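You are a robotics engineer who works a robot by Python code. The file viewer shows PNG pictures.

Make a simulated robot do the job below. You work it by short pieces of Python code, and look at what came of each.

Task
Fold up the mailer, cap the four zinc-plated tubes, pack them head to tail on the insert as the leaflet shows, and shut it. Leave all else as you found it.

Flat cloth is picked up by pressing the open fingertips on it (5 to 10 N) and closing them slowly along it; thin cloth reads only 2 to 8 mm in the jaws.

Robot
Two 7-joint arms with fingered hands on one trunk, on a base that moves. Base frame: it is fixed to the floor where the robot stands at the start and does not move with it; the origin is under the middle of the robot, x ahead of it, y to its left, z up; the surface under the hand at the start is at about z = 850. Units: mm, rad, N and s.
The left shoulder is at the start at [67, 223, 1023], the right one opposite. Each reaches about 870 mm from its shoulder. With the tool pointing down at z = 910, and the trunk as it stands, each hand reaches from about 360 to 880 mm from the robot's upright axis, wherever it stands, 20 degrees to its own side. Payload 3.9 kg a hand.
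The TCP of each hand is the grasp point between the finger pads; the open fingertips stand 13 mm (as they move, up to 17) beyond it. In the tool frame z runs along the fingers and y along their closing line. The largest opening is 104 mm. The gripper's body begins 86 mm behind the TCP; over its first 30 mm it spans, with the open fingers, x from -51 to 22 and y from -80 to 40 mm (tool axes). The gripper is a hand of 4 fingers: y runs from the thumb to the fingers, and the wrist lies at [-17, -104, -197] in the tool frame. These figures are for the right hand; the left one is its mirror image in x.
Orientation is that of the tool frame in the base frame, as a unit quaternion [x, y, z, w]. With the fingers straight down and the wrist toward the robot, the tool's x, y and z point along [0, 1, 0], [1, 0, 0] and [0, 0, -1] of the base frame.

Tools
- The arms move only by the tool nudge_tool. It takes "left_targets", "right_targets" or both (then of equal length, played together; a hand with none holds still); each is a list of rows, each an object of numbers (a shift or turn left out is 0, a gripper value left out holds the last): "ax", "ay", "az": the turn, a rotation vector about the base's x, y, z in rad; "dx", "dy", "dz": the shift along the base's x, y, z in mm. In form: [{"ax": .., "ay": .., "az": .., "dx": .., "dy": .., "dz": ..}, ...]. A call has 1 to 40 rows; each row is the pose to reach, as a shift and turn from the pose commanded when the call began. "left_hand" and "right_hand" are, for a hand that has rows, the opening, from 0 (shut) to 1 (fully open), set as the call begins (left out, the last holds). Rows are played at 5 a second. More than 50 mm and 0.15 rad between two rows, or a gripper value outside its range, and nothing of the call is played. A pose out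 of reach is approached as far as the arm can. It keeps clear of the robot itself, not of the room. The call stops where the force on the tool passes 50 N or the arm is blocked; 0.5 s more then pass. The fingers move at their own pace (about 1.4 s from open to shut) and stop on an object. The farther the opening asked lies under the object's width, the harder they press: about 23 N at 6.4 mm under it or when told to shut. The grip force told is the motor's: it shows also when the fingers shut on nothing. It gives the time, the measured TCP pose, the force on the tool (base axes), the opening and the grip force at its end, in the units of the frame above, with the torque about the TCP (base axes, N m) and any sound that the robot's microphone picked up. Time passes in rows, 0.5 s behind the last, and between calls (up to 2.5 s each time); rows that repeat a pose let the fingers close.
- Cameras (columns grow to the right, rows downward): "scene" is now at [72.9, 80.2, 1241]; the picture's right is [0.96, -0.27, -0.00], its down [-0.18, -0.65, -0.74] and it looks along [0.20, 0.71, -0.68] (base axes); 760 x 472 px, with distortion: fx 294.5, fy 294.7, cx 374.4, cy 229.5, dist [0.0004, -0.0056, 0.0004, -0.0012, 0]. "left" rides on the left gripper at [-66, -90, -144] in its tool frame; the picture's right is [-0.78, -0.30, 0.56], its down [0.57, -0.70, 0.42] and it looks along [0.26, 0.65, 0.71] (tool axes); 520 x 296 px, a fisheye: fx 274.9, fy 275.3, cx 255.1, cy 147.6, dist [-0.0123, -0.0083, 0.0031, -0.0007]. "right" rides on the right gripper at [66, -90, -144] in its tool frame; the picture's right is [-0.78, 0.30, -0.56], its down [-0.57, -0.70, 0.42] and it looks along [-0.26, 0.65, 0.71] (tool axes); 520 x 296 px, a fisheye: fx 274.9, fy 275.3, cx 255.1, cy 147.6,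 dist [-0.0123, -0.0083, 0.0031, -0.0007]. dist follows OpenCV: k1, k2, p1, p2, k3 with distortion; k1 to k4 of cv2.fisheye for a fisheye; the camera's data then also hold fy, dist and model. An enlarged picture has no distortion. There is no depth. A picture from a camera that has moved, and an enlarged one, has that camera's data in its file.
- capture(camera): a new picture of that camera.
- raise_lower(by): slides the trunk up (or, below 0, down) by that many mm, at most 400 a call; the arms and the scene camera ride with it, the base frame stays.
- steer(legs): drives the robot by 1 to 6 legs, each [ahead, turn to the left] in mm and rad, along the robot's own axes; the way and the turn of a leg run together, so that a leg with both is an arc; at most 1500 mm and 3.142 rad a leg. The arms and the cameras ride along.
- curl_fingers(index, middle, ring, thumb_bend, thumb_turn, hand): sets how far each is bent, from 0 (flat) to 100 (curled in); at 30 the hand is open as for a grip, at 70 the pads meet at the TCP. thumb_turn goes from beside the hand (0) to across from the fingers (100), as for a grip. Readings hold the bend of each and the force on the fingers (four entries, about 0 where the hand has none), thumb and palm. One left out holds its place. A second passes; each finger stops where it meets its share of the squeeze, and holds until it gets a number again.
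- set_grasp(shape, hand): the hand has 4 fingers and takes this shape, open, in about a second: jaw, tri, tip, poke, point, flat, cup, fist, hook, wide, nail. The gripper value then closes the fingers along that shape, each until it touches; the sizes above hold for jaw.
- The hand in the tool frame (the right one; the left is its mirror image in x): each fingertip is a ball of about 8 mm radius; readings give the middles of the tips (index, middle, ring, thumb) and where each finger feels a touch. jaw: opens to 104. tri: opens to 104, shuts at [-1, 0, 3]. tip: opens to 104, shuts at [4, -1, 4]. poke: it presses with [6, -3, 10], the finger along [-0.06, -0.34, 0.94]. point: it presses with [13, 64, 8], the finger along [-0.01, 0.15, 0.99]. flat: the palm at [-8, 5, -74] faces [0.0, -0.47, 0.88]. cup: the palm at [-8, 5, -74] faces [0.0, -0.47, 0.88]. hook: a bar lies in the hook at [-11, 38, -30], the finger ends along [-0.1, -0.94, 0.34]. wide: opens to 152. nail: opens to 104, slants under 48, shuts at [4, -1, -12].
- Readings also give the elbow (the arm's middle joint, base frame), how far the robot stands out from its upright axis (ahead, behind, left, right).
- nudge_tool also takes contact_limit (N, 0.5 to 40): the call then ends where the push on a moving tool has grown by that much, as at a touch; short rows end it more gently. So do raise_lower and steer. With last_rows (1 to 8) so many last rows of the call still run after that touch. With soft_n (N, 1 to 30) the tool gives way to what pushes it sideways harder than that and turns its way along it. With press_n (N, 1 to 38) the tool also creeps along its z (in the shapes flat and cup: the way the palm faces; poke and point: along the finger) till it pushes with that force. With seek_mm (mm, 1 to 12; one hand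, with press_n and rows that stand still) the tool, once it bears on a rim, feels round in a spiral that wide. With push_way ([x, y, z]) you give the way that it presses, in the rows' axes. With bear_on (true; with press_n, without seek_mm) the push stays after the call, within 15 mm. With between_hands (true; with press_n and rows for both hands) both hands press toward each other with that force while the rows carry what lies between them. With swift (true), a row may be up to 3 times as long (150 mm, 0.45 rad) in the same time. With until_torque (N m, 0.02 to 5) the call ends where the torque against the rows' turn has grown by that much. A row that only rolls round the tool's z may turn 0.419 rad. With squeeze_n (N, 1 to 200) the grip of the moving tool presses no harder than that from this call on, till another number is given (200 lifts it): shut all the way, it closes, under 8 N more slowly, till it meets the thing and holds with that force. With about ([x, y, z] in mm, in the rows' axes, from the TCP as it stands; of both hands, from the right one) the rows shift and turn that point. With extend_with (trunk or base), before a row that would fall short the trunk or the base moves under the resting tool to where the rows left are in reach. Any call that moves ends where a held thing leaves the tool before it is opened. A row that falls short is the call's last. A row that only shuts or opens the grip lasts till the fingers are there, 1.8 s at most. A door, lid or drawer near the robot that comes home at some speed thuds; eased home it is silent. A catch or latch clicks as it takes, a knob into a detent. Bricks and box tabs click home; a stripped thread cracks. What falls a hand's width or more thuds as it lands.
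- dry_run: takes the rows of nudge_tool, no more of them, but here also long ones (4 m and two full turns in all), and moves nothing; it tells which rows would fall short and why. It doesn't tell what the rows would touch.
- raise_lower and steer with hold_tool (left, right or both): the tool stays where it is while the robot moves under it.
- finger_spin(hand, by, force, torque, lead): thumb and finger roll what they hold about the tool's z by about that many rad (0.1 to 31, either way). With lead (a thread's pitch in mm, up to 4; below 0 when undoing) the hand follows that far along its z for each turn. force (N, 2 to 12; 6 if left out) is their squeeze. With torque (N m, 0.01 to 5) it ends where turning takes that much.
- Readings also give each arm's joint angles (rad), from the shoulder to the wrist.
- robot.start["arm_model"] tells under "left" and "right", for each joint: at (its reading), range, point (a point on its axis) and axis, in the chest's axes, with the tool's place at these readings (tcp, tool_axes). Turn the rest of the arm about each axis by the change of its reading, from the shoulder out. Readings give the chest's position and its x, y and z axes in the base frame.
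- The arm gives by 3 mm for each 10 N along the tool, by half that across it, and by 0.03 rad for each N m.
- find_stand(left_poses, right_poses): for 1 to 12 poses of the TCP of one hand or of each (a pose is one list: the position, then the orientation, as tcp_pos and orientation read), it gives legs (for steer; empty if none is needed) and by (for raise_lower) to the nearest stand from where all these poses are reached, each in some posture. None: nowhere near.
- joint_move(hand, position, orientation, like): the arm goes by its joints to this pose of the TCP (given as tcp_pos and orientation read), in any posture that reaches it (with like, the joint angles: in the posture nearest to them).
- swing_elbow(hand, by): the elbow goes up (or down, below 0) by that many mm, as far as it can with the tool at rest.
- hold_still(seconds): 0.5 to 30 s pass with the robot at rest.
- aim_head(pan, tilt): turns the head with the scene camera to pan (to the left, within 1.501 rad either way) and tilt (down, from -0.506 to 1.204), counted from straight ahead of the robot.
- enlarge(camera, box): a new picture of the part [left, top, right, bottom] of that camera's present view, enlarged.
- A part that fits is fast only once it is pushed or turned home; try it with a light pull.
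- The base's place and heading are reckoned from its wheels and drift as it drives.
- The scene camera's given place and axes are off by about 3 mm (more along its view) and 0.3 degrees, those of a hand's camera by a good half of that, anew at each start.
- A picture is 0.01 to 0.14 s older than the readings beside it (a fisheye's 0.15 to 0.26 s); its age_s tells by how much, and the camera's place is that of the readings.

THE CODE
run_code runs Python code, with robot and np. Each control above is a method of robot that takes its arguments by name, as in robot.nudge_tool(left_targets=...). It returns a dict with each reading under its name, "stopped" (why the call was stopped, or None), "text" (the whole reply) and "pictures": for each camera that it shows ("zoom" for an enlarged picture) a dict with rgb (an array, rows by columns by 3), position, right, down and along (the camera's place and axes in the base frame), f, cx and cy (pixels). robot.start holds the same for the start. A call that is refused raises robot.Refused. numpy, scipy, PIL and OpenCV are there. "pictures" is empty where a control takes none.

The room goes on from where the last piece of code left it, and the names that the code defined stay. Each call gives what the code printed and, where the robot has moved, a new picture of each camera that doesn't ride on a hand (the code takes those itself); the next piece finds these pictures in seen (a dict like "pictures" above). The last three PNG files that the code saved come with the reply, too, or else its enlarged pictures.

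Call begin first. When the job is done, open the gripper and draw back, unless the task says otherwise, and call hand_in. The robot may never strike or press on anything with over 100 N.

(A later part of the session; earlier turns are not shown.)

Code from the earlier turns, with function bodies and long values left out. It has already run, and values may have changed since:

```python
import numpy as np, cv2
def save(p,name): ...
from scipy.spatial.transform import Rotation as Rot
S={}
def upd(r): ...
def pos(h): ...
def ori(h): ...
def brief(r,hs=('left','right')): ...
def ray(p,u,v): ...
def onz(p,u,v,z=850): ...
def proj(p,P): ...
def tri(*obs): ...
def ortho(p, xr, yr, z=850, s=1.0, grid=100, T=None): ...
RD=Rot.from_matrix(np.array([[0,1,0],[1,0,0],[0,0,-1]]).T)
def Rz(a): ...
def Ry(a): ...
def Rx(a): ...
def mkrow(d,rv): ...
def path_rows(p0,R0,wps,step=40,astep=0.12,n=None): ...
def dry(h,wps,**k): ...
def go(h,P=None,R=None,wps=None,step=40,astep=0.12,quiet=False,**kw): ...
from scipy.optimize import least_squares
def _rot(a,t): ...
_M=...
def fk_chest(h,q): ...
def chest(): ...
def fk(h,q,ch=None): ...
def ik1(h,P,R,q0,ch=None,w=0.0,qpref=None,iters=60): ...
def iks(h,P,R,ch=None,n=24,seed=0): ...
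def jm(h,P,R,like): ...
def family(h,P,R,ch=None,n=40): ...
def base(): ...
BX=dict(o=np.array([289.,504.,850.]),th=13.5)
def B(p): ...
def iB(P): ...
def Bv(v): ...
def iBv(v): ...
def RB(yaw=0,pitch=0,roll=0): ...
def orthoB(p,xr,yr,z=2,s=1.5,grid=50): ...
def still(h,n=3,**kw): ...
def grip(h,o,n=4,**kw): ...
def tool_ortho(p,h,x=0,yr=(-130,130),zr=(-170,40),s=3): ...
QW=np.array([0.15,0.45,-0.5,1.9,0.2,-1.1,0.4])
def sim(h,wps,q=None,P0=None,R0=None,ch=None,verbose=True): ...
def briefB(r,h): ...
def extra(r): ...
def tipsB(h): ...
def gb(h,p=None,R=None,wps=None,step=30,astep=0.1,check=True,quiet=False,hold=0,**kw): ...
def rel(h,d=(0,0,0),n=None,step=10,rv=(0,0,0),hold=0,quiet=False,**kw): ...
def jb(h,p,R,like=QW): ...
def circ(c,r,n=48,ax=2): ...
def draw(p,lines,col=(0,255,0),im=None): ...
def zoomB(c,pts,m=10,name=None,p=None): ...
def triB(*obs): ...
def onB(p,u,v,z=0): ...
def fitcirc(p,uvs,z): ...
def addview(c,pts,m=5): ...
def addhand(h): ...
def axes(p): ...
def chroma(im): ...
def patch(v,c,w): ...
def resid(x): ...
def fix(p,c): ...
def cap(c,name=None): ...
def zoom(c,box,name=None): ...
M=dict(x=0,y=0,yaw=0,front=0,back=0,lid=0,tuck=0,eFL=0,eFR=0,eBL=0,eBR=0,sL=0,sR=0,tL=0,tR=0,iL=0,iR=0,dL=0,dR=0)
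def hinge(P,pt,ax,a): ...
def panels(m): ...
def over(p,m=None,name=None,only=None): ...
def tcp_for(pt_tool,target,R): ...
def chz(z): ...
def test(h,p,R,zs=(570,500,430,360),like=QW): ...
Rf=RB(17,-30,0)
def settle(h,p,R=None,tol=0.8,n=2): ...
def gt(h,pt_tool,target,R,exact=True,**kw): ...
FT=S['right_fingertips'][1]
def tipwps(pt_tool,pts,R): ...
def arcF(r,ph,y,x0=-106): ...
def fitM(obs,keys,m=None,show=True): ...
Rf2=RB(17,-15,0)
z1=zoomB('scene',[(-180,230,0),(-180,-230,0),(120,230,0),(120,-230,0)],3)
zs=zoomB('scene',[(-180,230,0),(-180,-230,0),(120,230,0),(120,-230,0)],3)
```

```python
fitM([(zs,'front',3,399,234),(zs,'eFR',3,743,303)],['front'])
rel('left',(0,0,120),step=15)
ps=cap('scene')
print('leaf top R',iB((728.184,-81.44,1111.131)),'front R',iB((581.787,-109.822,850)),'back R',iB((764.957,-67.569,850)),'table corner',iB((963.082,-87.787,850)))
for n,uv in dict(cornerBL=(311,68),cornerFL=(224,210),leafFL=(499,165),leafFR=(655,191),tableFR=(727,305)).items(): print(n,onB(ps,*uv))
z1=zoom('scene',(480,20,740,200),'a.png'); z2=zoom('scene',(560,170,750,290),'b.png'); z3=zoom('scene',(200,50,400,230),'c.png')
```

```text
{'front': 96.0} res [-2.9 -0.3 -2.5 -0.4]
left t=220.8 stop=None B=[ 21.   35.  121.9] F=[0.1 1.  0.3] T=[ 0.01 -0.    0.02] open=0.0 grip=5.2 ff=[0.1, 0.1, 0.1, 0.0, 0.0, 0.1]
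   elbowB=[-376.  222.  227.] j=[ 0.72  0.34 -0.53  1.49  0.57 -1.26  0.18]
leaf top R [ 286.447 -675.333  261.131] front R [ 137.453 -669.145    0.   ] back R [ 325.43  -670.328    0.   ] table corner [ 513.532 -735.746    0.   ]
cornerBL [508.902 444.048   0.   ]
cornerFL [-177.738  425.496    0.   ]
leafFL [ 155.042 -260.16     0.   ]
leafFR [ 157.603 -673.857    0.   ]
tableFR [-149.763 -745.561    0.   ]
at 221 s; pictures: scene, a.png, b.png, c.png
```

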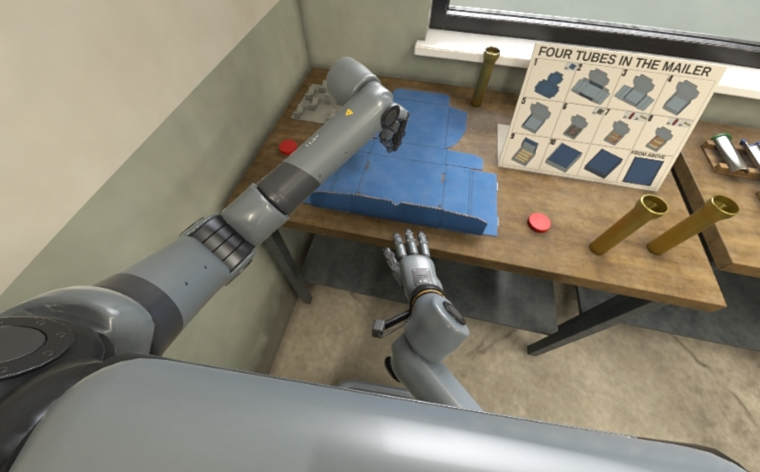

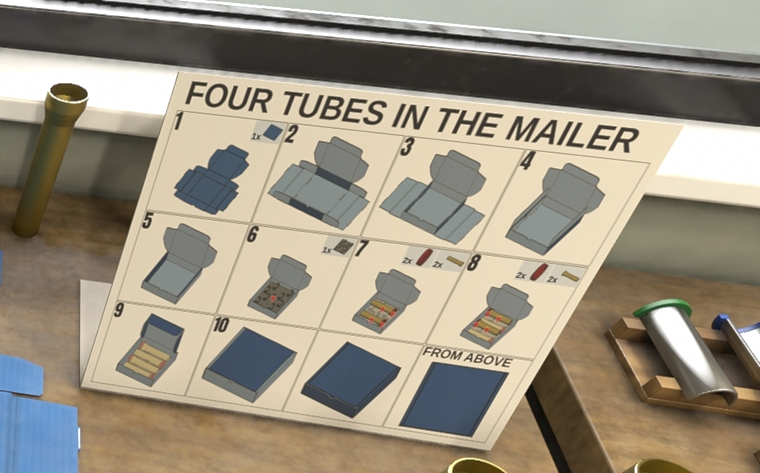

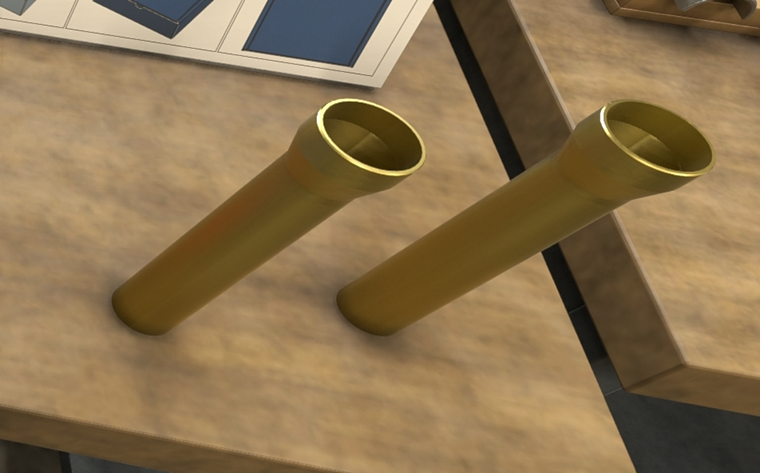

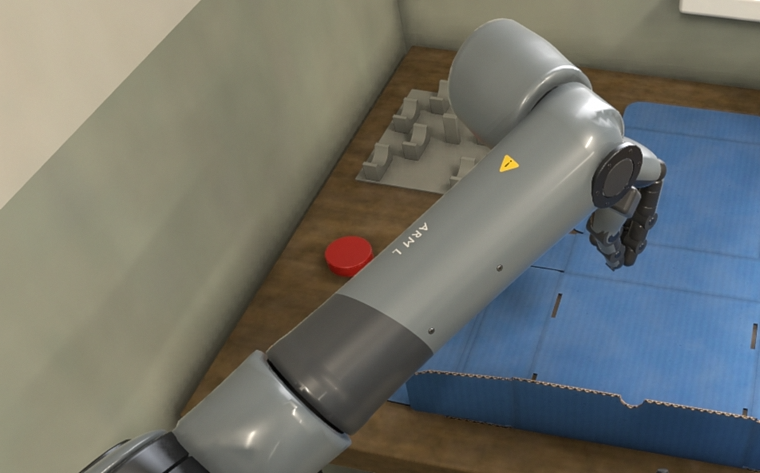

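```python
def seg(a,b,r0,r1=None,name='',n=None):
    a,b=np.array(a,float),np.array(b,float); r1=r0 if r1 is None else r1; n=n or max(2,int(np.linalg.norm(b-a)/(0.7*min(r0,r1)))+1)
    return [(a+(b-a)*t,r0+(r1-r0)*t,name) for t in np.linspace(0,1,n)]
def two_link(a,b,l1,l2,bulge):
    a,b=np.array(a,float),np.array(b,float); d=np.linalg.norm(b-a); u=(b-a)/d; d=min(d,l1+l2-.01)
    x=(d*d+l1*l1-l2*l2)/(2*d); hh=np.sqrt(max(l1*l1-x*x,0)); n=np.array(bulge,float); n=n-u*(n@u); n/=np.linalg.norm(n)
    return a+u*x+n*hh
def hand_spheres(h,tips):
    s=1 if h=='right' else -1; T=np.array(tips,float)*[s,1,1]; out=[]
    for i,(k,nm) in enumerate(zip([(11,29,-70),(-11,32,-69),(-33,29,-70)],['index','middle','ring'])):
        k=np.array(k,float); d=T[i]-k; bul=np.array([0,d[2],-d[1]])
        m=two_link(k,T[i],45,43,bul); out+=seg(k,m,11,10,nm)+seg(m,T[i],10,8.5,nm+'_t')
    k=np.array([10,-25,-92.]); d=T[3]-k; m=two_link(k,T[3],52,50,[0.3,-d[2],d[1]] if T[3][0]<20 else [1,-.3,0])
    out+=seg(k,m,16,13,'thumb')+seg(m,T[3],12,9.5,'thumb_t')
    for x in(8,-13,-35): out+=seg((x,25,-76),(x*.7-5,-45,-115),14,18,'palm')
    out+=seg((-17,-60,-138),(-17,-75,-158),34,40,'cuff')+seg((66,-94,-150),(66,-94,-150),20,20,'cam',n=1)+seg((10,-85,-165),(60,-95,-155),9,9,'cam')
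    return [(p*[s,1,1],r,n) for p,r,n in out]
def spheres(h,q,tips,ch=None,pose=None):
    c,C=ch or chest(); p,R,pts,axs=fk_chest(h,q); p=C@p+c; R=C@R; pts=pts@C.T+c; axs=axs@C.T
    if pose is not None: p,R=pose[0],pose[1].as_matrix()
    out=[(p+R@a,r,n) for a,r,n in hand_spheres(h,tips)]
    fa=axs[4]*np.sign(axs[4]@(pts[5]-pts[4])); fe=pts[4]+fa*((pts[5]-pts[4])@fa); a7=(pts[6]-pts[5])/55; off=(pts[5]-fe)/61.6
    out+=seg(pts[1],pts[3],58,52,'upper')+seg(pts[3],pts[4],55,46,'elbow')+seg(pts[4],fe,42,38,'fore')+seg(fe-off*8,pts[5]+off*15,38,42,'w6')+seg(pts[5]-a7*30,pts[5]+a7*35,45,43,'w7')
    return iB(np.array([o[0] for o in out])),np.array([o[1] for o in out]),[o[2] for o in out]
def d_poly(P,V):
    n=np.cross(V[1]-V[0],V[-1]-V[0]); n/=np.linalg.norm(n); e1=(V[1]-V[0])/np.linalg.norm(V[1]-V[0]); e2=np.cross(n,e1)
    V2=np.c_[(V-V[0])@e1,(V-V[0])@e2].astype(np.float32); Q=P-V[0]
    din=np.array([max(0,-cv2.pointPolygonTest(V2,(float(a),float(b)),True)) for a,b in zip(Q@e1,Q@e2)])
    return np.hypot(din,Q@n)
def d_seg(P,a,b):
    a,b=np.array(a,float),np.array(b,float); t=np.clip((P-a)@(b-a)/((b-a)@(b-a)),0,1); return np.linalg.norm(P-a-np.outer(t,b-a),axis=1)
def d_box(P,lo,hi):
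    d=np.maximum(np.array(lo)-P,P-np.array(hi)); return np.linalg.norm(np.maximum(d,0),axis=1)+np.minimum(d.max(1),0)
OBS={'table':lambda P:d_box(P+np.outer(P[:,1]*0.02,[1,0,0]),(-166,-745,-90),(520,440,0)),'wallL':lambda P:428+0.025*P[:,0]-P[:,1],'wallB':lambda P:505-P[:,0],
 'sill':lambda P:d_box(P,(468,-1500,105),(520,50,150)),
 'leaflet':lambda P:np.minimum(d_poly(P,np.array([(150,-252,0),(150,-674,0),(295,-674,263),(295,-252,263.)])),d_box(P,(150,-674,0),(342,-252,3)))-2,
 'insert':lambda P:d_box(P,(205,212,0),(410,412,40))}
TUB={'t1':(-28,-619),'t2':(-68,-490),'t3':(425,-178),'t4':(448,-352)}
def clear(h,q,tips,m=None,ch=None,pose=None,skip=(),top=4,lim=40):
    P,r,nm=spheres(h,q,tips,ch,pose); res=[]
    D={k:f(P) for k,f in OBS.items()}
    for k,t in TUB.items(): D[k]=d_seg(P,(*t,0),(*t,158))-24
    if m is not None:
        for k,V in panels(m).items():
            if not k.startswith('slot'): D[k]=d_poly(P,V)-1.5
    for k,d in D.items():
        if k in skip: continue
        d=d-r; i=d.argmin()
        if d[i]<lim: res.append((int(round(d[i])),k,nm[i]))
    return sorted(res)[:top]
def overarm(p,name):
    im=p['rgb'].copy()
    for h in('left','right'):
        P,r,nm=spheres(h,S[h+'_joint angles'],S[h+'_fingertips'],pose=(pos(h),ori(h)))
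        uv=proj(p,B(P)); dist=(B(P)-p['position'])@p['along']
        for (u,v),rr,d in zip(uv,r,dist):
            if d>100: cv2.circle(im,(int(u),int(v)),int(p['f']*rr/d),(255,255,0),1,cv2.LINE_AA)
    save(im,name)
print(iB((811.6,272.8,850)),iB((739,436,850)),fitcirc(z2,[(317,118),(355,99),(426,153),(392,176)],175),fitcirc(z2,[(602,117),(635,100),(716,157),(690,176)],175))
z=zoom('scene',(200,50,520,400)); overarm(z,'a.png')
for h in('left','right'): print(clear(h,S[h+'_joint angles'],S[h+'_fingertips'],M,lim=200))
```

```text
[ 449.403 -349.926    0.   ] [ 416.448 -174.373    0.   ] (array([ -72.6, -489.3]), np.float64(23.5), np.float64(0.13)) (array([ -40. , -623.7]), np.float64(23.1), np.float64(0.12))
[(105, 'floor', 'middle_t'), (109, 'table', 'middle_t'), (114, 'front', 'thumb_t'), (120, 'sL', 'ring_t')]
[(34, 'table', 'middle_t'), (46, 'front', 'middle_t'), (56, 'floor', 'middle_t'), (61, 'eFR', 'ring_t')]
at 221 s; pictures: a.png
```

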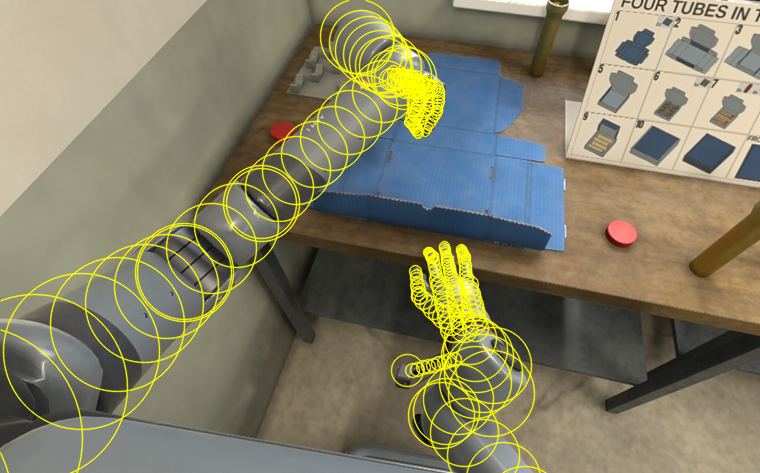

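```python
TUB.update(t1=(-40,-624),t2=(-72,-489),t3=(416,-174),t4=(449,-350))
FLAT=[[16.5,94.4,-24.9],[-11.0,105.0,-19.0],[-38.8,96.8,-24.0],[41.2,55.9,-47.4]]
def mir(T): return (np.array(T)*[-1,1,1]).tolist()
def chs(fw=0,z=None):
    c,C=chest(); c=c+C[:,0]*fw*[1,1,0]
    if z is not None: c[2]=850+z
    return c,C
def RF(yaw,slope,roll=0): return Rz(BX['th']+yaw)*Ry(slope)*Rx(roll)*Ry(-30)*RD
def evalpath(h,poses,tips,ch=None,q=None,ms=None,skip=(),pref=True,lim=25):
    q0=np.array(QW if q is None else q); rg=_M[h]['rg']; qs=[]
    for i,(p,R) in enumerate(poses):
        q0,e=ik1(h,B(p),R,q0,ch,qpref=q0.copy() if i==0 and pref else None); mg=np.minimum(q0-rg[:,0],rg[:,1]-q0); qs.append(q0)
        print(i,'e',round(e,3),'mg',round(mg.min(),2),mg.argmin()+1,q0.round(1),'el',iB(fk(h,q0,ch)[2][3]).round(),clear(h,q0,tips,ms[i] if ms else None,ch,skip=skip,lim=lim))
    return qs
def backpt(xc,th,r,y,off=11):
    t=np.radians(th); return np.array([xc+r*np.cos(t)+off*np.sin(t),y,2+r*np.sin(t)-off*np.cos(t)])
xc=9.5; plan=[(15,85,75,6),(30,90,80,8),(50,95,90,10),(70,95,98,14),(90,92,100,22),(110,88,100,30),(125,85,100,33),(138,85,100,35)]
poses=[(tcp_for(FLAT[0],backpt(xc,t,r,-82),RF(yw,sl)),RF(yw,sl)) for t,r,yw,sl in plan]
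ms=[dict(M,x=-100,y=0,yaw=0,back=t[0]) for t in plan]
for fw,z in((100,410),(150,450),(60,330)):
    print(fw,z); evalpath('right',poses,FLAT,chs(fw,z),q=[0.6,0.9,-0.9,1.3,1.3,-1.5,0],ms=ms)
    Rl=RF(-15,35); pl=tcp_for(mir(FLAT)[1],(-90,20,11),Rl)
    evalpath('left',[(pl,Rl)],mir(FLAT),chs(fw,z),ms=ms[-1:],lim=40)
```

```text
100 410
0 e 0.0 mg 0.9 2 [ 0.5  0.5 -0.4  1.1  1.7 -1.  -1.4] el [-269. -386.  202.] [(-11, 'dR', 'ring'), (-10, 'lid', 'index_t'), (-8, 'eBR', 'thumb_t'), (-3, 'back', 'thumb_t')]
1 e 0.0 mg 0.89 6 [ 0.6  0.5 -0.4  1.1  1.7 -1.1 -1.4] el [-253. -388.  217.] [(-10, 'lid', 'index_t'), (-7, 'dR', 'index_t'), (0, 'eBR', 'thumb_t'), (4, 'back', 'thumb_t')]
2 e 0.0 mg 0.71 6 [ 0.7  0.5 -0.4  1.   1.7 -1.3 -1.4] el [-228. -381.  240.] [(-12, 'dR', 'index'), (-9, 'lid', 'index_t'), (14, 'eBR', 'thumb_t'), (16, 'back', 'thumb_t')]
3 e 0.0 mg 0.6 6 [ 0.7  0.6 -0.5  1.1  1.7 -1.4 -1.4] el [-222. -388.  251.] [(-4, 'dR', 'index'), (-3, 'lid', 'index_t'), (20, 'back', 'index_t')]
4 e 0.0 mg 0.61 6 [ 0.7  0.7 -0.5  1.4  1.6 -1.4 -1.2] el [-239. -418.  251.] [(-9, 'dR', 'thumb_t'), (1, 'lid', 'index_t'), (17, 'back', 'index_t')]
5 e 0.0 mg 0.62 6 [ 0.6  0.8 -0.6  1.6  1.5 -1.4 -1. ] el [-253. -441.  254.] [(-9, 'dR', 'thumb_t'), (1, 'lid', 'index_t'), (14, 'back', 'index_t')]
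6 e 0.0 mg 0.63 6 [ 0.6  0.8 -0.6  1.7  1.5 -1.4 -1. ] el [-263. -451.  252.] [(-1, 'dR', 'thumb_t'), (1, 'lid', 'index_t'), (11, 'back', 'index_t')]
7 e 0.0 mg 0.64 6 [ 0.5  0.8 -0.6  1.8  1.4 -1.4 -0.9] el [-272. -457.  250.] [(1, 'lid', 'index_t'), (7, 'dR', 'thumb_t'), (11, 'back', 'index_t')]
0 e 0.0 mg 0.21 4 [-0.2  0.5 -0.8  2.3 -0.1 -1.3  0.5] el [-559.  266.  149.] [(-14, 'tuck', 'w6'), (-4, 'front', 'thumb'), (-1, 'floor', 'middle_t'), (2, 'table', 'middle_t')]
150 450
0 e 0.0 mg 0.91 2 [ 0.4  0.5 -0.4  1.2  1.7 -1.  -1.4] el [-260. -395.  220.] [(-11, 'dR', 'ring'), (-10, 'lid', 'index_t'), (-8, 'eBR', 'thumb_t'), (-3, 'back', 'thumb_t')]
1 e 0.0 mg 0.95 6 [ 0.4  0.6 -0.4  1.2  1.7 -1.1 -1.4] el [-246. -401.  232.] [(-10, 'lid', 'index_t'), (-7, 'dR', 'index_t'), (0, 'eBR', 'thumb_t'), (4, 'back', 'thumb_t')]
2 e 0.0 mg 0.78 6 [ 0.5  0.6 -0.4  1.2  1.7 -1.2 -1.4] el [-221. -401.  251.] [(-12, 'dR', 'index'), (-9, 'lid', 'index_t'), (14, 'eBR', 'thumb_t'), (16, 'back', 'thumb_t')]
3 e 0.0 mg 0.68 6 [ 0.5  0.6 -0.5  1.3  1.7 -1.3 -1.4] el [-215. -410.  262.] [(-4, 'dR', 'index'), (-3, 'lid', 'index_t'), (20, 'back', 'index_t')]
4 e 0.001 mg 0.68 6 [ 0.5  0.7 -0.5  1.6  1.6 -1.3 -1.2] el [-229. -437.  269.] [(-9, 'dR', 'thumb_t'), (1, 'lid', 'index_t'), (17, 'back', 'index_t')]
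5 e 0.0 mg 0.7 6 [ 0.4  0.8 -0.6  1.8  1.5 -1.3 -1. ] el [-243. -457.  276.] [(-9, 'dR', 'thumb_t'), (1, 'lid', 'index_t'), (14, 'back', 'index_t')]
6 e 0.0 mg 0.65 4 [ 0.4  0.8 -0.6  1.9  1.4 -1.3 -1. ] el [-253. -465.  275.] [(-1, 'dR', 'thumb_t'), (1, 'lid', 'index_t'), (11, 'back', 'index_t')]
7 e 0.0 mg 0.59 4 [ 0.4  0.9 -0.6  1.9  1.3 -1.3 -0.9] el [-262. -471.  274.] [(1, 'lid', 'index_t'), (7, 'dR', 'thumb_t'), (11, 'back', 'index_t')]
0 e 0.0 mg 0.24 4 [-0.4  0.5 -0.9  2.3 -0.3 -1.1  0.6] el [-562.  269.  206.] [(-14, 'tuck', 'w6'), (-4, 'front', 'thumb'), (-1, 'floor', 'middle_t'), (2, 'table', 'middle_t')]
60 330
0 e 0.0 mg 0.93 6 [ 0.6  0.6 -0.4  1.1  1.7 -1.1 -1.2] el [-281. -394.  151.] [(-11, 'dR', 'ring'), (-10, 'lid', 'index_t'), (-8, 'eBR', 'thumb_t'), (-3, 'back', 'thumb_t')]
1 e 0.0 mg 0.82 6 [ 0.7  0.6 -0.4  1.1  1.7 -1.2 -1.2] el [-262. -390.  170.] [(-10, 'lid', 'index_t'), (-7, 'dR', 'index_t'), (0, 'eBR', 'thumb_t'), (4, 'back', 'thumb_t')]
2 e 0.001 mg 0.63 6 [ 0.9  0.6 -0.4  0.9  1.7 -1.4 -1.3] el [-235. -375.  201.] [(-12, 'dR', 'index'), (-9, 'lid', 'index_t'), (14, 'eBR', 'thumb_t'), (16, 'back', 'thumb_t')]
3 e 0.0 mg 0.51 6 [ 0.9  0.6 -0.4  1.   1.7 -1.5 -1.3] el [-229. -376.  214.] [(-4, 'dR', 'index'), (-3, 'lid', 'index_t'), (20, 'back', 'index_t')]
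4 e 0.0 mg 0.5 6 [ 0.9  0.7 -0.5  1.3  1.7 -1.5 -1.2] el [-242. -405.  211.] [(-9, 'dR', 'thumb_t'), (1, 'lid', 'index_t'), (17, 'back', 'index_t')]
5 e 0.0 mg 0.5 6 [ 0.8  0.8 -0.5  1.5  1.6 -1.5 -1. ] el [-256. -429.  211.] [(-9, 'dR', 'thumb_t'), (1, 'lid', 'index_t'), (14, 'back', 'index_t')]
6 e 0.0 mg 0.51 6 [ 0.8  0.8 -0.6  1.6  1.6 -1.5 -0.9] el [-265. -440.  208.] [(-1, 'dR', 'thumb_t'), (1, 'lid', 'index_t'), (11, 'back', 'index_t')]
7 e 0.0 mg 0.52 6 [ 0.7  0.8 -0.6  1.7  1.5 -1.5 -0.9] el [-274. -448.  204.] [(1, 'lid', 'index_t'), (7, 'dR', 'thumb_t'), (11, 'back', 'index_t')]
0 e 0.0 mg 0.12 4 [-0.   0.5 -0.7  2.4  0.1 -1.6  0.5] el [-531.  261.   61.] [(-14, 'tuck', 'w6'), (-4, 'front', 'thumb'), (-1, 'floor', 'middle_t'), (2, 'table', 'middle_t')]
at 221 s; pictures: none, as the robot has not moved
```

```python
def pathclear(h,wps,m=None,skip=(),tips=None,lim=25,step=25):
    q=np.array(S[h+'_joint angles']); P0,R0=pos(h),ori(h); best={}; rg=_M[h]['rg']; wm=9; we=0
    for r in path_rows(P0,R0,[(B(a),b) for a,b in wps],step,0.1):
        q,e=ik1(h,P0+[r['dx'],r['dy'],r['dz']],Rot.from_rotvec([r['ax'],r['ay'],r['az']])*R0,q); we=max(we,e); wm=min(wm,np.minimum(q-rg[:,0],rg[:,1]-q).min())
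        for d,k,n in clear(h,q,tips or S[h+'_fingertips'],m,skip=skip,lim=lim,top=20):
            if d<best.get(k,(99,))[0]: best[k]=(d,n)
    print('  path',h,'margin',round(wm,2),'err',round(we,3),'q',q.round(1),sorted([(v[0],k,v[1]) for k,v in best.items()])[:6]); return best
R1=RF(45,20); w=tipwps(FLAT[1],[(-165,-60,110)],Rf2)+tipwps(FLAT[1],[(-40,-230,120)],R1)
pathclear('right',w,M)
gb('right',wps=w)
Rl=RB(-15,-10,0)
gb('left',(30,0,24),Rl,quiet=True)
r=rel('left',(0,0,-15),step=1.5,contact_limit=3)
r=rel('left',(-103,3,0),step=6,press_n=6,push_way=[0,0,-1],hold=1)
rel('left',(0,0,100),step=15)
zs=zoomB('scene',[(-280,230,0),(-280,-230,0),(120,230,0),(120,-230,0)],3); M.update(x=-100,y=0,yaw=1); over(zs,name='b.png');
```

```text
path right margin 0.12 err 0.0 q [-0.1  1.2 -0.3  2.2  1.1 -0.7 -0.1] []
right t=224.2 stop=None B=[-121.7 -294.4   83.9] F=[-0.8  0.3  0.3] T=[-0.    0.03 -0.01] open=96.1 grip=0.0 ff=[0.1, 0.0, 0.0, 0.0, 0.1, 0.0]
   elbowB=[-515. -565.  308.] j=[-0.08  1.23 -0.29  2.17  1.15 -0.66 -0.09]
left t=227.4 stop=stopped in row 7 (left hand): the force on the tool changed by as much as was asked; the commanded pose now lies on the row's line, as far along as the tool got B=[28.7 -0.9 16.8] F=[ 0.4 -0.2  0.3] T=[-0.04 -0.02  0.01] open=0.0 grip=4.9 ff=[0.0, 0.0, 0.0, 0.1, 0.0, 0.0]
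   elbowB=[-420.  186.  181.] j=[ 0.55  0.22 -0.66  1.32  0.16 -0.86  0.48]
  >> stopped in row 7 (left hand): the force on the tool changed by as much as was asked; the commanded pose now lies on the row's line, as far along as the tool got
left t=231.4 stop=None B=[-72.9   3.4  16.7] F=[ 2.7 -0.9  7.5] T=[0.06 0.12 0.  ] open=0.0 grip=5.2 ff=[0.1, 0.0, 0.1, 0.1, 14.1, 0.0]
   elbowB=[-505.  217.  148.] j=[ 0.24  0.3  -0.69  1.74  0.01 -0.98  0.52]
left t=233.2 stop=None B=[-72.5   3.7 110.4] F=[-0.2 -0.6  0.2] T=[ 0.02  0.01 -0.04] open=0.0 grip=5.3 ff=[0.0, 0.1, 0.1, 0.0, 0.0, 0.0]
   elbowB=[-477.  219.  155.] j=[ 0.33  0.31 -0.62  1.93  0.1  -1.24  0.48]
at 233 s; pictures: scene, b.png
```

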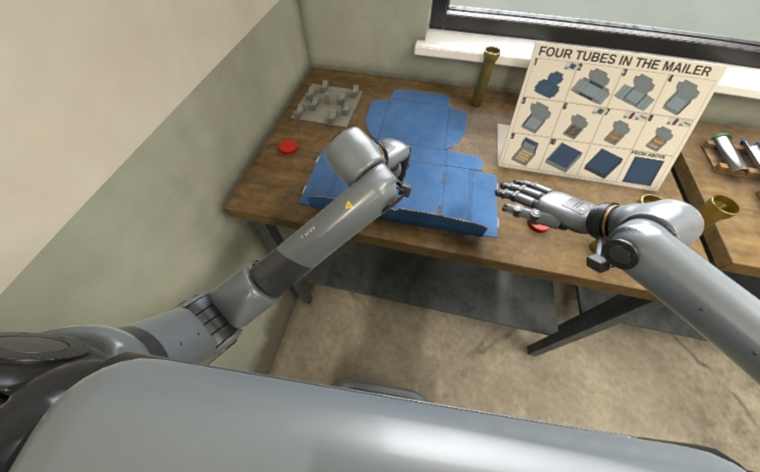

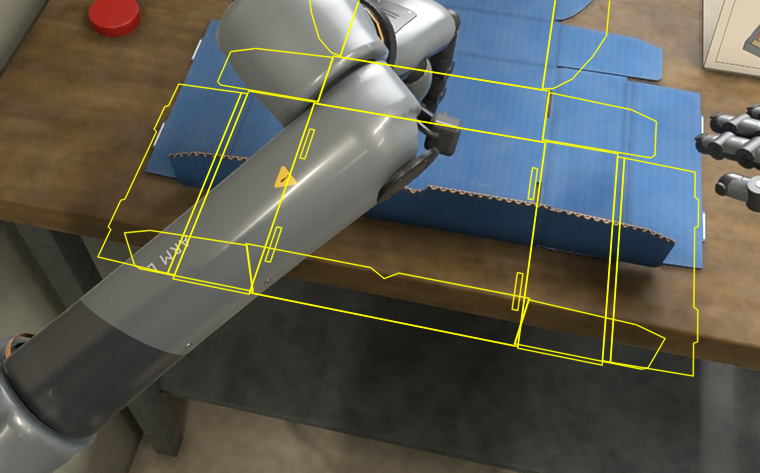

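```python
gb('left',(-70,20,130),RB(-10,0,0),quiet=True)
upd(robot.set_grasp(shape='flat',hand='left')); upd(robot.hold_still(seconds=1.5)); print(S['left_fingertips'])
FLL=S['left_fingertips']; M.update(x=3,y=-3)
Rl=RF(-8,36)
w=tipwps(FLL[1],[(35,0,70),(35,0,25)],Rl); pathclear('left',w,M)
gb('left',wps=w,step=20); 
r=rel('left',(0,0,-20),step=1.5,contact_limit=3); print(tipsB('left'),S['left_touch'])
r=still('left',4,press_n=6,push_way=[0,0,-1]); print(tipsB('left'),S['left_touch'])
r=rel('left',(-50,0,0),step=5,press_n=6,push_way=[0,0,-1],hold=1)
zs=zoomB('scene',[(-280,230,0),(-280,-230,0),(120,230,0),(120,-230,0)],3); M.update(x=-47,y=-3,yaw=1); over(zs,name='b.png');
```

```text
[[-16.4, 95.2, -22.4], [10.9, 105.8, -19.0], [38.5, 97.1, -24.1], [-41.4, 55.6, -46.6]]
  path left margin 0.52 err 0.0 q [ 0.4  0.2 -0.7  1.6  0.1 -1.3  0.6] [(13, 'floor', 'middle_t'), (17, 'table', 'middle_t'), (22, 'front', 'thumb')]
left t=238.4 stop=None B=[-74.6   5.8  19.9] F=[0.1 1.3 0.5] T=[ 0.03 -0.05 -0.01] open=0.0 grip=0.1 ff=[0.1, 0.0, 0.0, 0.0, 0.1, 0.1]
   elbowB=[-457.  195.  159.] j=[ 0.4   0.22 -0.65  1.65  0.14 -1.34  0.56]
left t=241.7 stop=None B=[-73.8   4.5  -0.8] F=[-0.3  0.4  0.7] T=[ 0.01 -0.18  0.07] open=0.0 grip=0.2 ff=[0.0, 1.3, 0.0, 0.1, 0.0, 0.0]
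   elbowB=[-462.  194.  154.] j=[ 0.39  0.22 -0.67  1.6   0.12 -1.28  0.58]
[[ 17.708 -24.205  11.023]
 [ 34.041   1.019   9.135]
 [ 29.43   29.31   13.885]
 [-18.925 -44.988  40.094]] [None, [10.8, 106.6, -12.8], None, None]
[[ 18.925 -24.852   9.228]
 [ 37.056  -0.071   7.722]
 [ 30.635  28.657  12.255]
 [-17.887 -45.681  38.04 ]] [None, [10.8, 107.4, -14.7], None, None]
left t=245.5 stop=None B=[-122.5    3.3   -2.6] F=[3.2 0.3 6.7] T=[-0.03 -0.75 -0.01] open=0.0 grip=0.1 ff=[0.0, 7.3, 0.0, 0.0, 0.0, 0.0]
   elbowB=[-507.  204.  142.] j=[ 0.24  0.26 -0.71  1.77  0.03 -1.29  0.6 ]
at 246 s; pictures: scene, b.png
```

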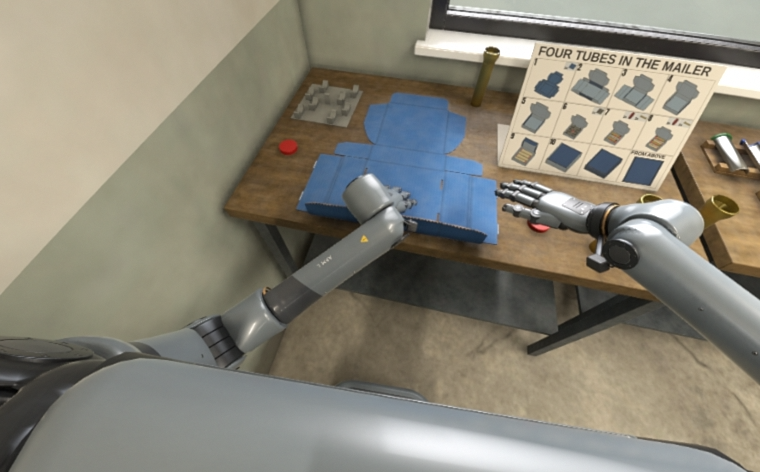

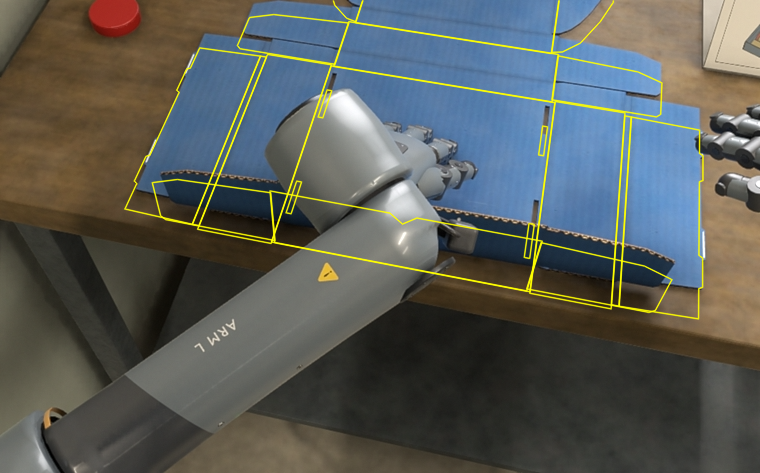

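```python
rel('left',(20,0,90),step=15)
gb('left',(-90,170,150),RB(-10,0,0),quiet=True)
upd(robot.set_grasp(shape='jaw',hand='left')); upd(robot.hold_still(seconds=1.0))
zs=zoomB('scene',[(-200,230,0),(-200,-260,0),(120,230,0),(120,-260,0)],3); M.update(x=-22,y=-3,yaw=1); over(zs,name='b.png');
save(orthoB(zs,(-200,200),(-280,280),s=2,grid=20),'c.png')
```

```text
left t=247.3 stop=None B=[-103.6    3.9   81.8] F=[-0.7  1.2 -0.4] T=[-0.01 -0.03  0.  ] open=0.0 grip=0.0 ff=[0.0, 0.0, 0.0, 0.0, 0.0, 0.1]
   elbowB=[-464.  198.  155.] j=[ 0.38  0.22 -0.62  1.86  0.13 -1.54  0.56]
at 251 s; pictures: scene, b.png, c.png
```

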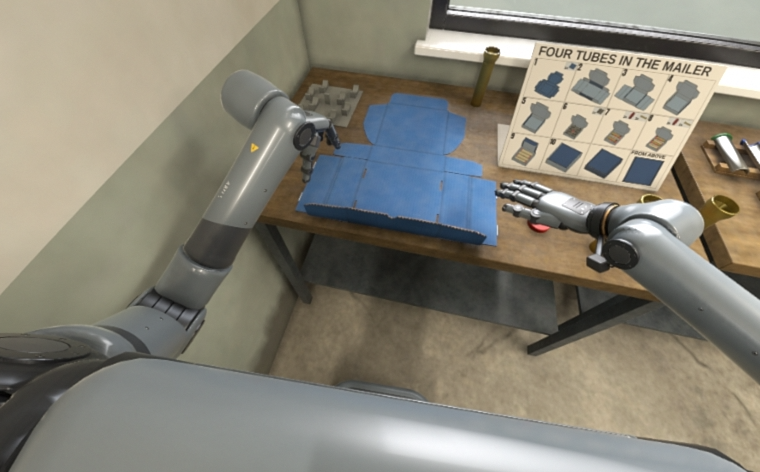

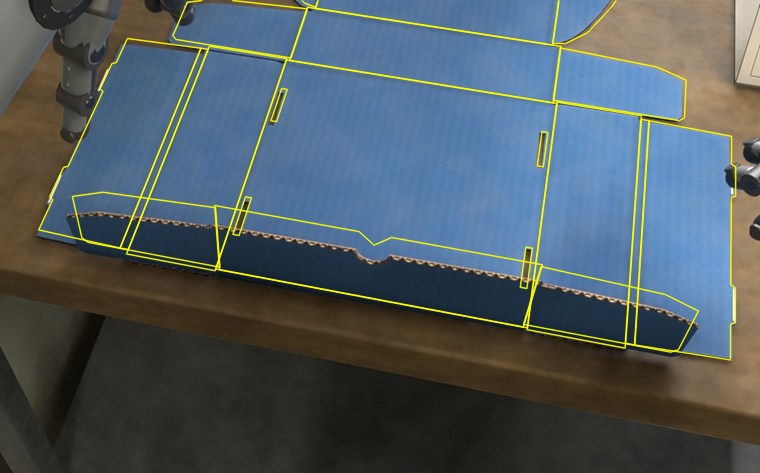

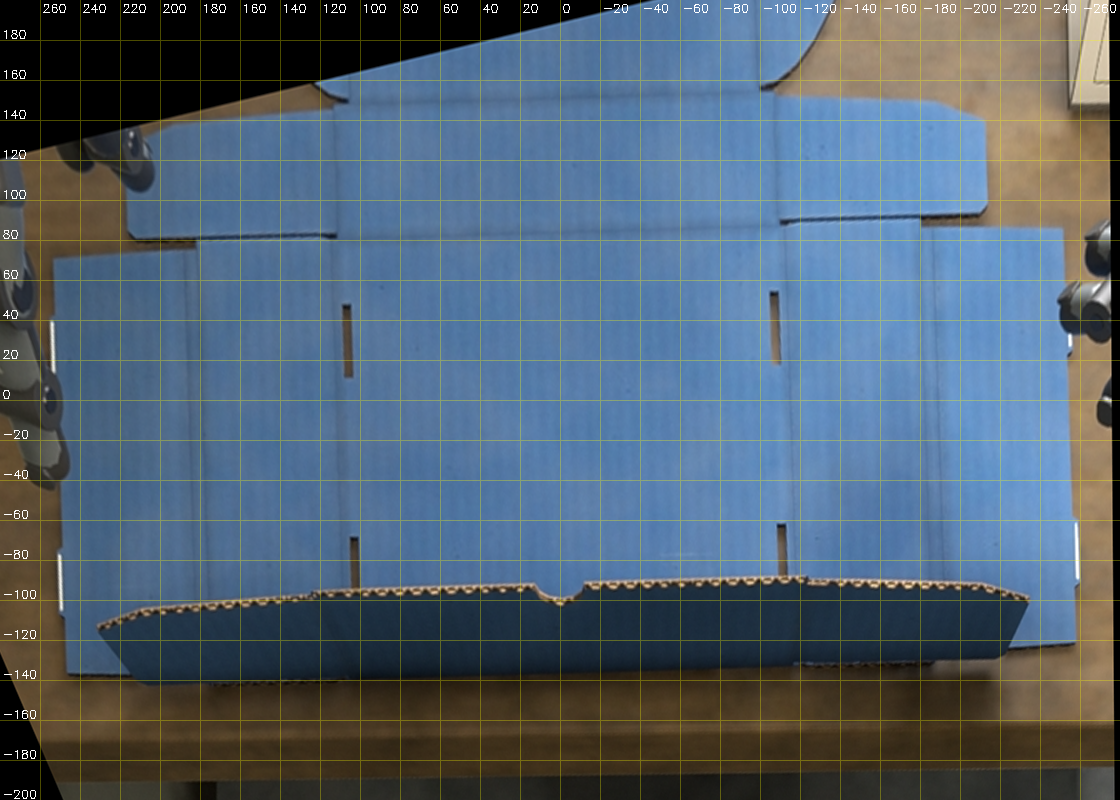

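```python
M.update(x=-25,y=0,yaw=1.7); fitM([(zs,'front',3,372,262)],['front'])
Rl=RB(1.7,-3,0)
w=[((-139,25,130),Rl),((-139,25,48),Rl)]; pathclear('left',w,M)
gb('left',wps=w,step=15,left_hand=0.6,quiet=True); settle('left',(-139,25,48),Rl)
r=grip('left',0,8,squeeze_n=12); briefB(r,'left'); print(tipsB('left'))
r=rel('left',(-75,0,0),step=6,rv=(0,0,np.radians(-1.7)),hold=2)
zs=zoomB('scene',[(-280,230,0),(-280,-260,0),(120,230,0),(120,-260,0)],3); M.update(x=-100,y=0,yaw=0); over(zs,name='b.png');
```

```text
{'front': 84.6} res [-4.8 -1. ]
  path left margin 0.38 err 0.0 q [ 0.1  0.3 -0.7  2.  -0.2 -1.4  0.8] []
left settled [-139.9   24.4   48.7]
left t=260.6 stop=None B=[-140.    24.4   48.8] F=[0.8 0.1 0.5] T=[-0.01 -0.03 -0.04] open=0.0 grip=11.9 ff=[6.9, 3.3, 2.2, 0.0, 12.0, 0.0]
   elbowB=[-536.  211.  138.] j=[ 0.14  0.28 -0.7   1.98 -0.16 -1.37  0.76]
[[-136.853   17.578   44.545]
 [-136.345   35.909   45.563]
 [-136.992   53.703   48.129]
 [-150.206   24.013   44.617]]
left t=263.7 stop=None B=[-215.8   25.7   49.1] F=[-0.  -0.1 -0.1] T=[-0.   -0.02 -0.02] open=0.0 grip=11.4 ff=[8.2, 3.2, 0.9, 0.0, 12.1, 0.0]
   elbowB=[-598.  232.  138.] j=[-0.06  0.37 -0.79  2.2  -0.26 -1.38  0.77]
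at 264 s; pictures: scene, b.png
```

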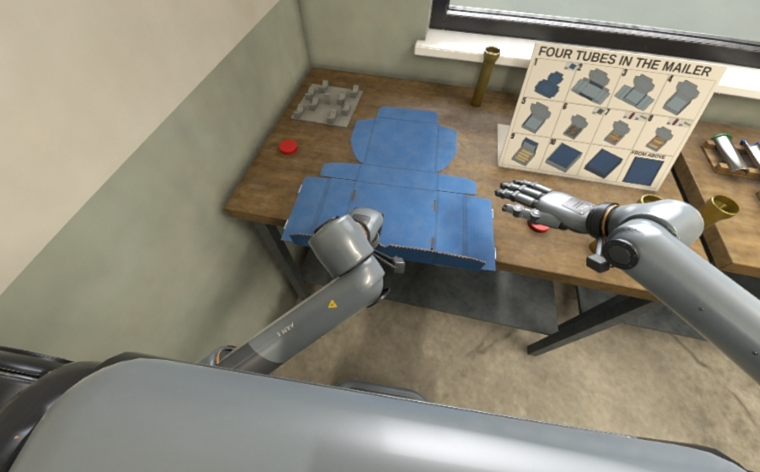

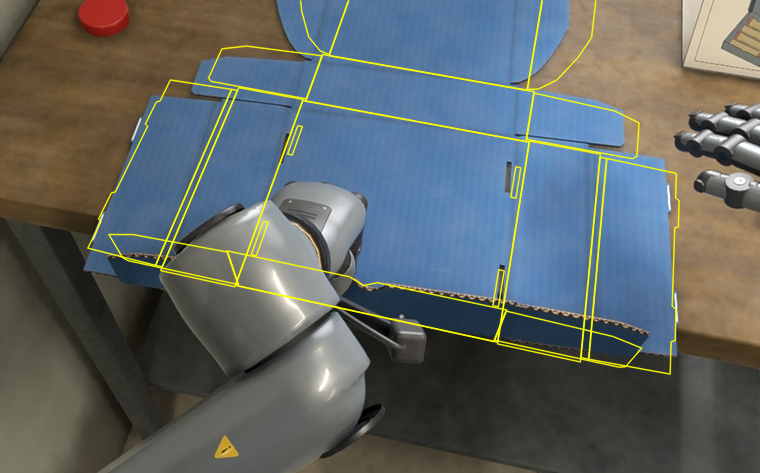

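```python
r=rel('left',(0,2,0),rv=(0,0,np.radians(-3)),n=3,hold=2)
R0=RF(78,5); poses=[(tcp_for(FLAT[1],p,R0),R0) for p in[(70,-220,40),(85,-160,15),(100,-75,14)]]
for fw,z in((0,413),(40,413),(50,440),(0,360)):
    print(fw,z); evalpath('right',poses,FLAT,chs(fw,z),q=[0.6,0.7,-0.5,1.3,1.5,-1.2,-1])
    evalpath('left',[(iB(pos('left'))+[-8,0,-12],Rz(BX['th'])*Ry(-12)*Rz(-BX['th'])*ori('left'))],S['left_fingertips'],chs(fw,z),q=S['left_joint angles'])
```

```text
left t=264.8 stop=None B=[-215.    28.3   48.4] F=[ 0.7  0.3 -0.5] T=[-0.03 -0.    0.05] open=0.0 grip=11.8 ff=[8.8, 2.6, 0.6, 0.0, 11.8, 0.0]
   elbowB=[-599.  237.  137.] j=[-0.06  0.4  -0.78  2.21 -0.22 -1.35  0.73]
0 413
0 e 0.113 mg 0.47 4 [ 0.8  0.5 -0.   0.5  1.6 -1.4 -1.7] el [-306. -384.  267.] [(1, 't2', 'w7')]
1 e 0.13 mg 0.52 4 [ 0.8  0.4 -0.1  0.6  1.6 -1.3 -1.7] el [-308. -359.  253.] [(20, 'table', 'middle_t'), (23, 't2', 'w7')]
2 e 0.146 mg 0.52 4 [ 0.8  0.3 -0.2  0.6  1.6 -1.2 -1.6] el [-301. -322.  252.] [(18, 'table', 'middle_t')]
0 e 0.0 mg 0.32 4 [-0.2  0.5 -0.8  2.2 -0.5 -1.1  0.9] el [-649.  251.  148.] []
40 413
0 e 0.0 mg 0.64 6 [ 0.6  0.6 -0.2  0.7  1.8 -1.4 -1.6] el [-299. -414.  245.] [(-13, 't2', 'fore')]
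1 e 0.0 mg 0.5 4 [ 0.8  0.5 -0.2  0.5  1.7 -1.3 -1.7] el [-272. -368.  253.] [(7, 'table', 'middle_t')]
2 e 0.001 mg 0.45 4 [ 0.8  0.3 -0.3  0.5  1.7 -1.2 -1.7] el [-258. -325.  257.] [(6, 'table', 'middle_t')]
0 e 0.0 mg 0.25 4 [-0.3  0.5 -0.9  2.3 -0.6 -1.   0.9] el [-641.  263.  159.] []
50 440
0 e 0.0 mg 0.6 4 [ 0.7  0.6 -0.2  0.6  1.8 -1.4 -1.7] el [-285. -403.  271.] [(-6, 't2', 'fore')]
1 e 0.01 mg 0.32 4 [ 0.8  0.4 -0.1  0.4  1.6 -1.3 -1.8] el [-252. -348.  286.] [(8, 'table', 'middle_t')]
2 e 0.014 mg 0.32 4 [ 0.9  0.3 -0.1  0.4  1.6 -1.2 -1.8] el [-245. -310.  286.] [(7, 'table', 'middle_t')]
0 e 0.0 mg 0.32 4 [-0.3  0.5 -0.9  2.2 -0.7 -1.   1. ] el [-642.  265.  191.] []
0 360
0 e 0.0 mg 0.53 4 [ 0.8  0.6 -0.2  0.6  1.8 -1.4 -1.6] el [-301. -400.  232.] [(-12, 't2', 'fore')]
1 e 0.014 mg 0.3 4 [ 1.   0.4 -0.1  0.3  1.6 -1.4 -1.7] el [-278. -349.  246.] [(8, 'table', 'middle_t')]
2 e 0.027 mg 0.43 4 [ 0.9  0.3 -0.2  0.5  1.6 -1.2 -1.6] el [-281. -319.  230.] [(8, 'table', 'middle_t')]
0 e 0.0 mg 0.19 4 [-0.2  0.5 -0.8  2.3 -0.4 -1.2  0.8] el [-633.  251.   92.] []
at 265 s; pictures: scene
```

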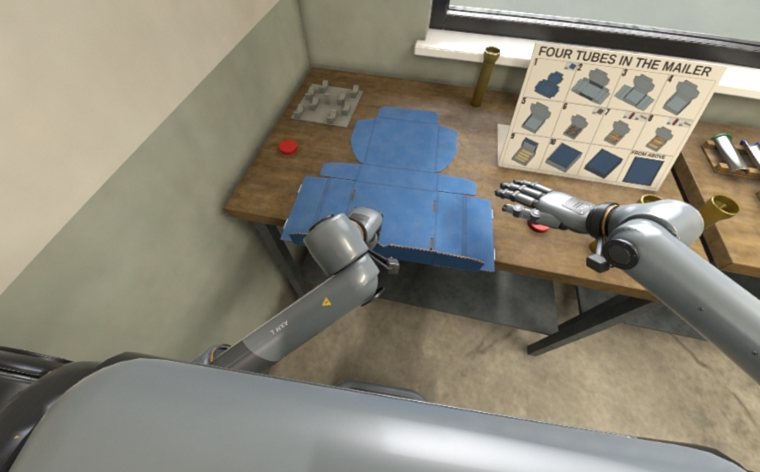

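```python
r=upd(robot.raise_lower(by=35,hold_tool='left')); r=upd(robot.steer(legs=[[70,0]],hold_tool='left')); print(r['stopped'],base()); briefB(r,'left'); briefB(r,'right')
Rg=RB(10,-5,0)
w=[((-60,-300,230),RB(30,-10,0)),((-72,-489,260),Rg)]; pathclear('right',w,M)
w2=w+[((-72,-489,170),Rg),((-72,-489,200),Rg),((40,-520,200),RB(0,-5)),((55,-690,200),RB(-15,-5))]; pathclear('right',w2,M,tips=[[11.9, 58.7, 2.3], [-10.8, 59.3, 4.2], [-30, -5, -60.0], [-0.1, -59.9, 1.9]],skip=('t2',))
```

```text
None [-250.2    303.1      0.333]
left t=267.8 stop=None B=[-216.    26.5   47.3] F=[ 0.6 -0.6 -0.2] T=[0.03 0.02 0.03] open=0.0 grip=11.7 ff=[8.5, 2.8, 0.8, 0.1, 12.0, 0.0]
   elbowB=[-602.  255.  187.] j=[-0.27  0.48 -0.89  2.27 -0.41 -1.24  0.82]
right t=267.8 stop=None B=[ -53.7 -289.4  117. ] F=[-0.   0.4 -0.5] T=[-0.    0.03  0.  ] open=96.1 grip=0.2 ff=[0.0, 0.1, 0.0, 0.1, 0.0, 0.0]
   elbowB=[-447. -561.  338.] j=[-0.08  1.23 -0.29  2.17  1.15 -0.66 -0.09]
  path right margin 0.11 err 0.0 q [-0.5  1.2  0.6  2.2  1.2 -1.1  0.2] []
  path right margin 0.11 err 0.0 q [ 0.2  1.3 -0.1  1.3  1.1 -0.9  0.2] [(14, 't1', 'thumb_t')]
at 268 s; pictures: scene
```

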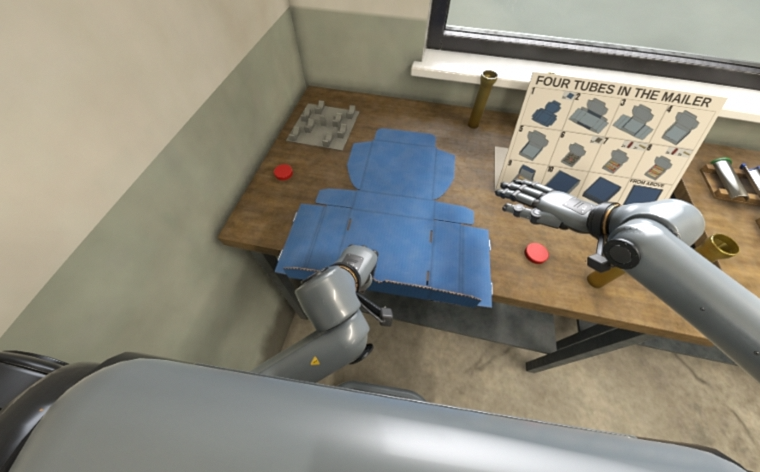

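```python
upd(robot.set_grasp(shape='tri',hand='right'))
w=[((10,-330,200),RB(35,-15,0)),((-10,-440,250),RB(20,-10,0)),((-72,-505,250),RB(5,-5,0))]; pathclear('right',w,M)
gb('right',wps=w,right_hand=0.85); settle('right',(-72,-505,250))
pr=cap('right'); zr=zoomB('right',[(-72,-489,0),(-72,-489,190)],35,p=pr)
save(draw(zr,[circ((-72,-489,0),17.5),circ((-72,-489,175),23.3)]),'a.png')
```

```text
path right margin 0.31 err 0.0 q [-0.6  1.3  0.6  2.2  1.2 -1.   0.3] []
right t=272.0 stop=None B=[ -74.1 -505.1  249.1] F=[ 0.   0.9 -1.2] T=[-0.01 -0.02 -0.06] open=89.9 grip=0.0 ff=[0.0, 0.1, 0.0, 0.0, 0.1, 0.0]
   elbowB=[-539. -573.  378.] j=[-0.57  1.23  0.56  2.21  1.14 -1.02  0.34]
right settled [ -72.  -506.6  250.5]
at 274 s; pictures: scene, a.png
```

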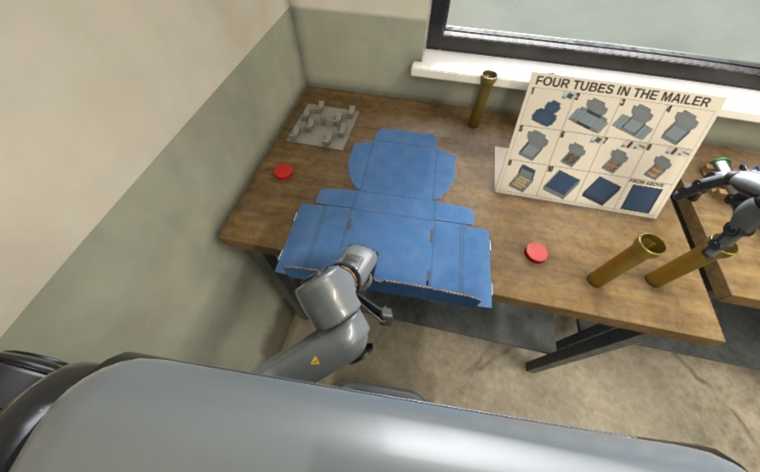

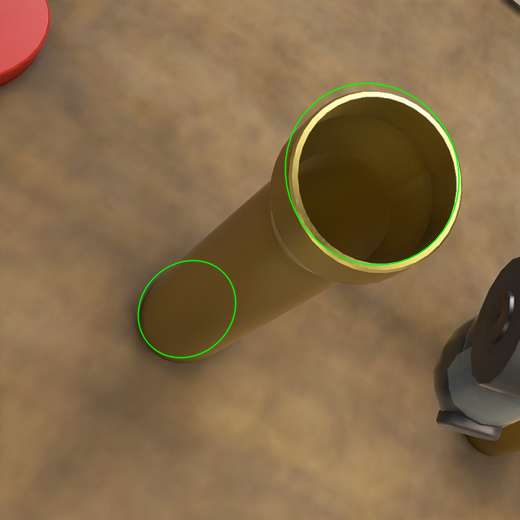

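```python
Rg=RB(5,0,0)
gb('right',wps=[((-72.7,-490.5,230),Rg),((-72.7,-490.5,172),Rg)],step=15,quiet=True); settle('right',(-72.7,-490.5,169),Rg)
r=grip('right',0.0,8,squeeze_n=12); briefB(r,'right')
Rg2=RB(-15,0,0)
gb('right',wps=[((-72,-490,190),Rg),((40,-520,195),RB(0,0)),((60,-600,195),RB(-10,0)),((55,-690,190),Rg2),((55,-690,178),Rg2)],step=18); settle('right',(55,-690,176),Rg2)
zr=zoomB('right',[(55,-690,0),(55,-690,190)],35)
save(draw(zr,[circ((55,-690,7),17.5),circ((55,-690,182),23.3)]),'a.png')
```

```text
right settled [ -73.1 -492.1  168.7]
right t=280.6 stop=None B=[ -73.2 -492.3  168.5] F=[0.5 0.1 0.1] T=[-0.01  0.04  0.  ] open=36.9 grip=11.6 ff=[4.6, 5.8, 0.1, 0.1, 10.3, 0.0]
   elbowB=[-525. -574.  379.] j=[-0.52  1.28  0.29  2.15  1.01 -0.91  0.42]
right t=285.4 stop=None B=[  53.9 -688.9  178.5] F=[-0.1 -0.1 -3.2] T=[-0.01 -0.03  0.01] open=36.1 grip=12.0 ff=[4.9, 6.5, 0.0, 0.0, 11.1, 0.0]
   elbowB=[-382. -553.  378.] j=[ 0.3   1.29 -0.2   1.23  1.18 -0.93  0.2 ]
right settled [  55.9 -690.5  174.7]
at 288 s; pictures: scene, a.png
```

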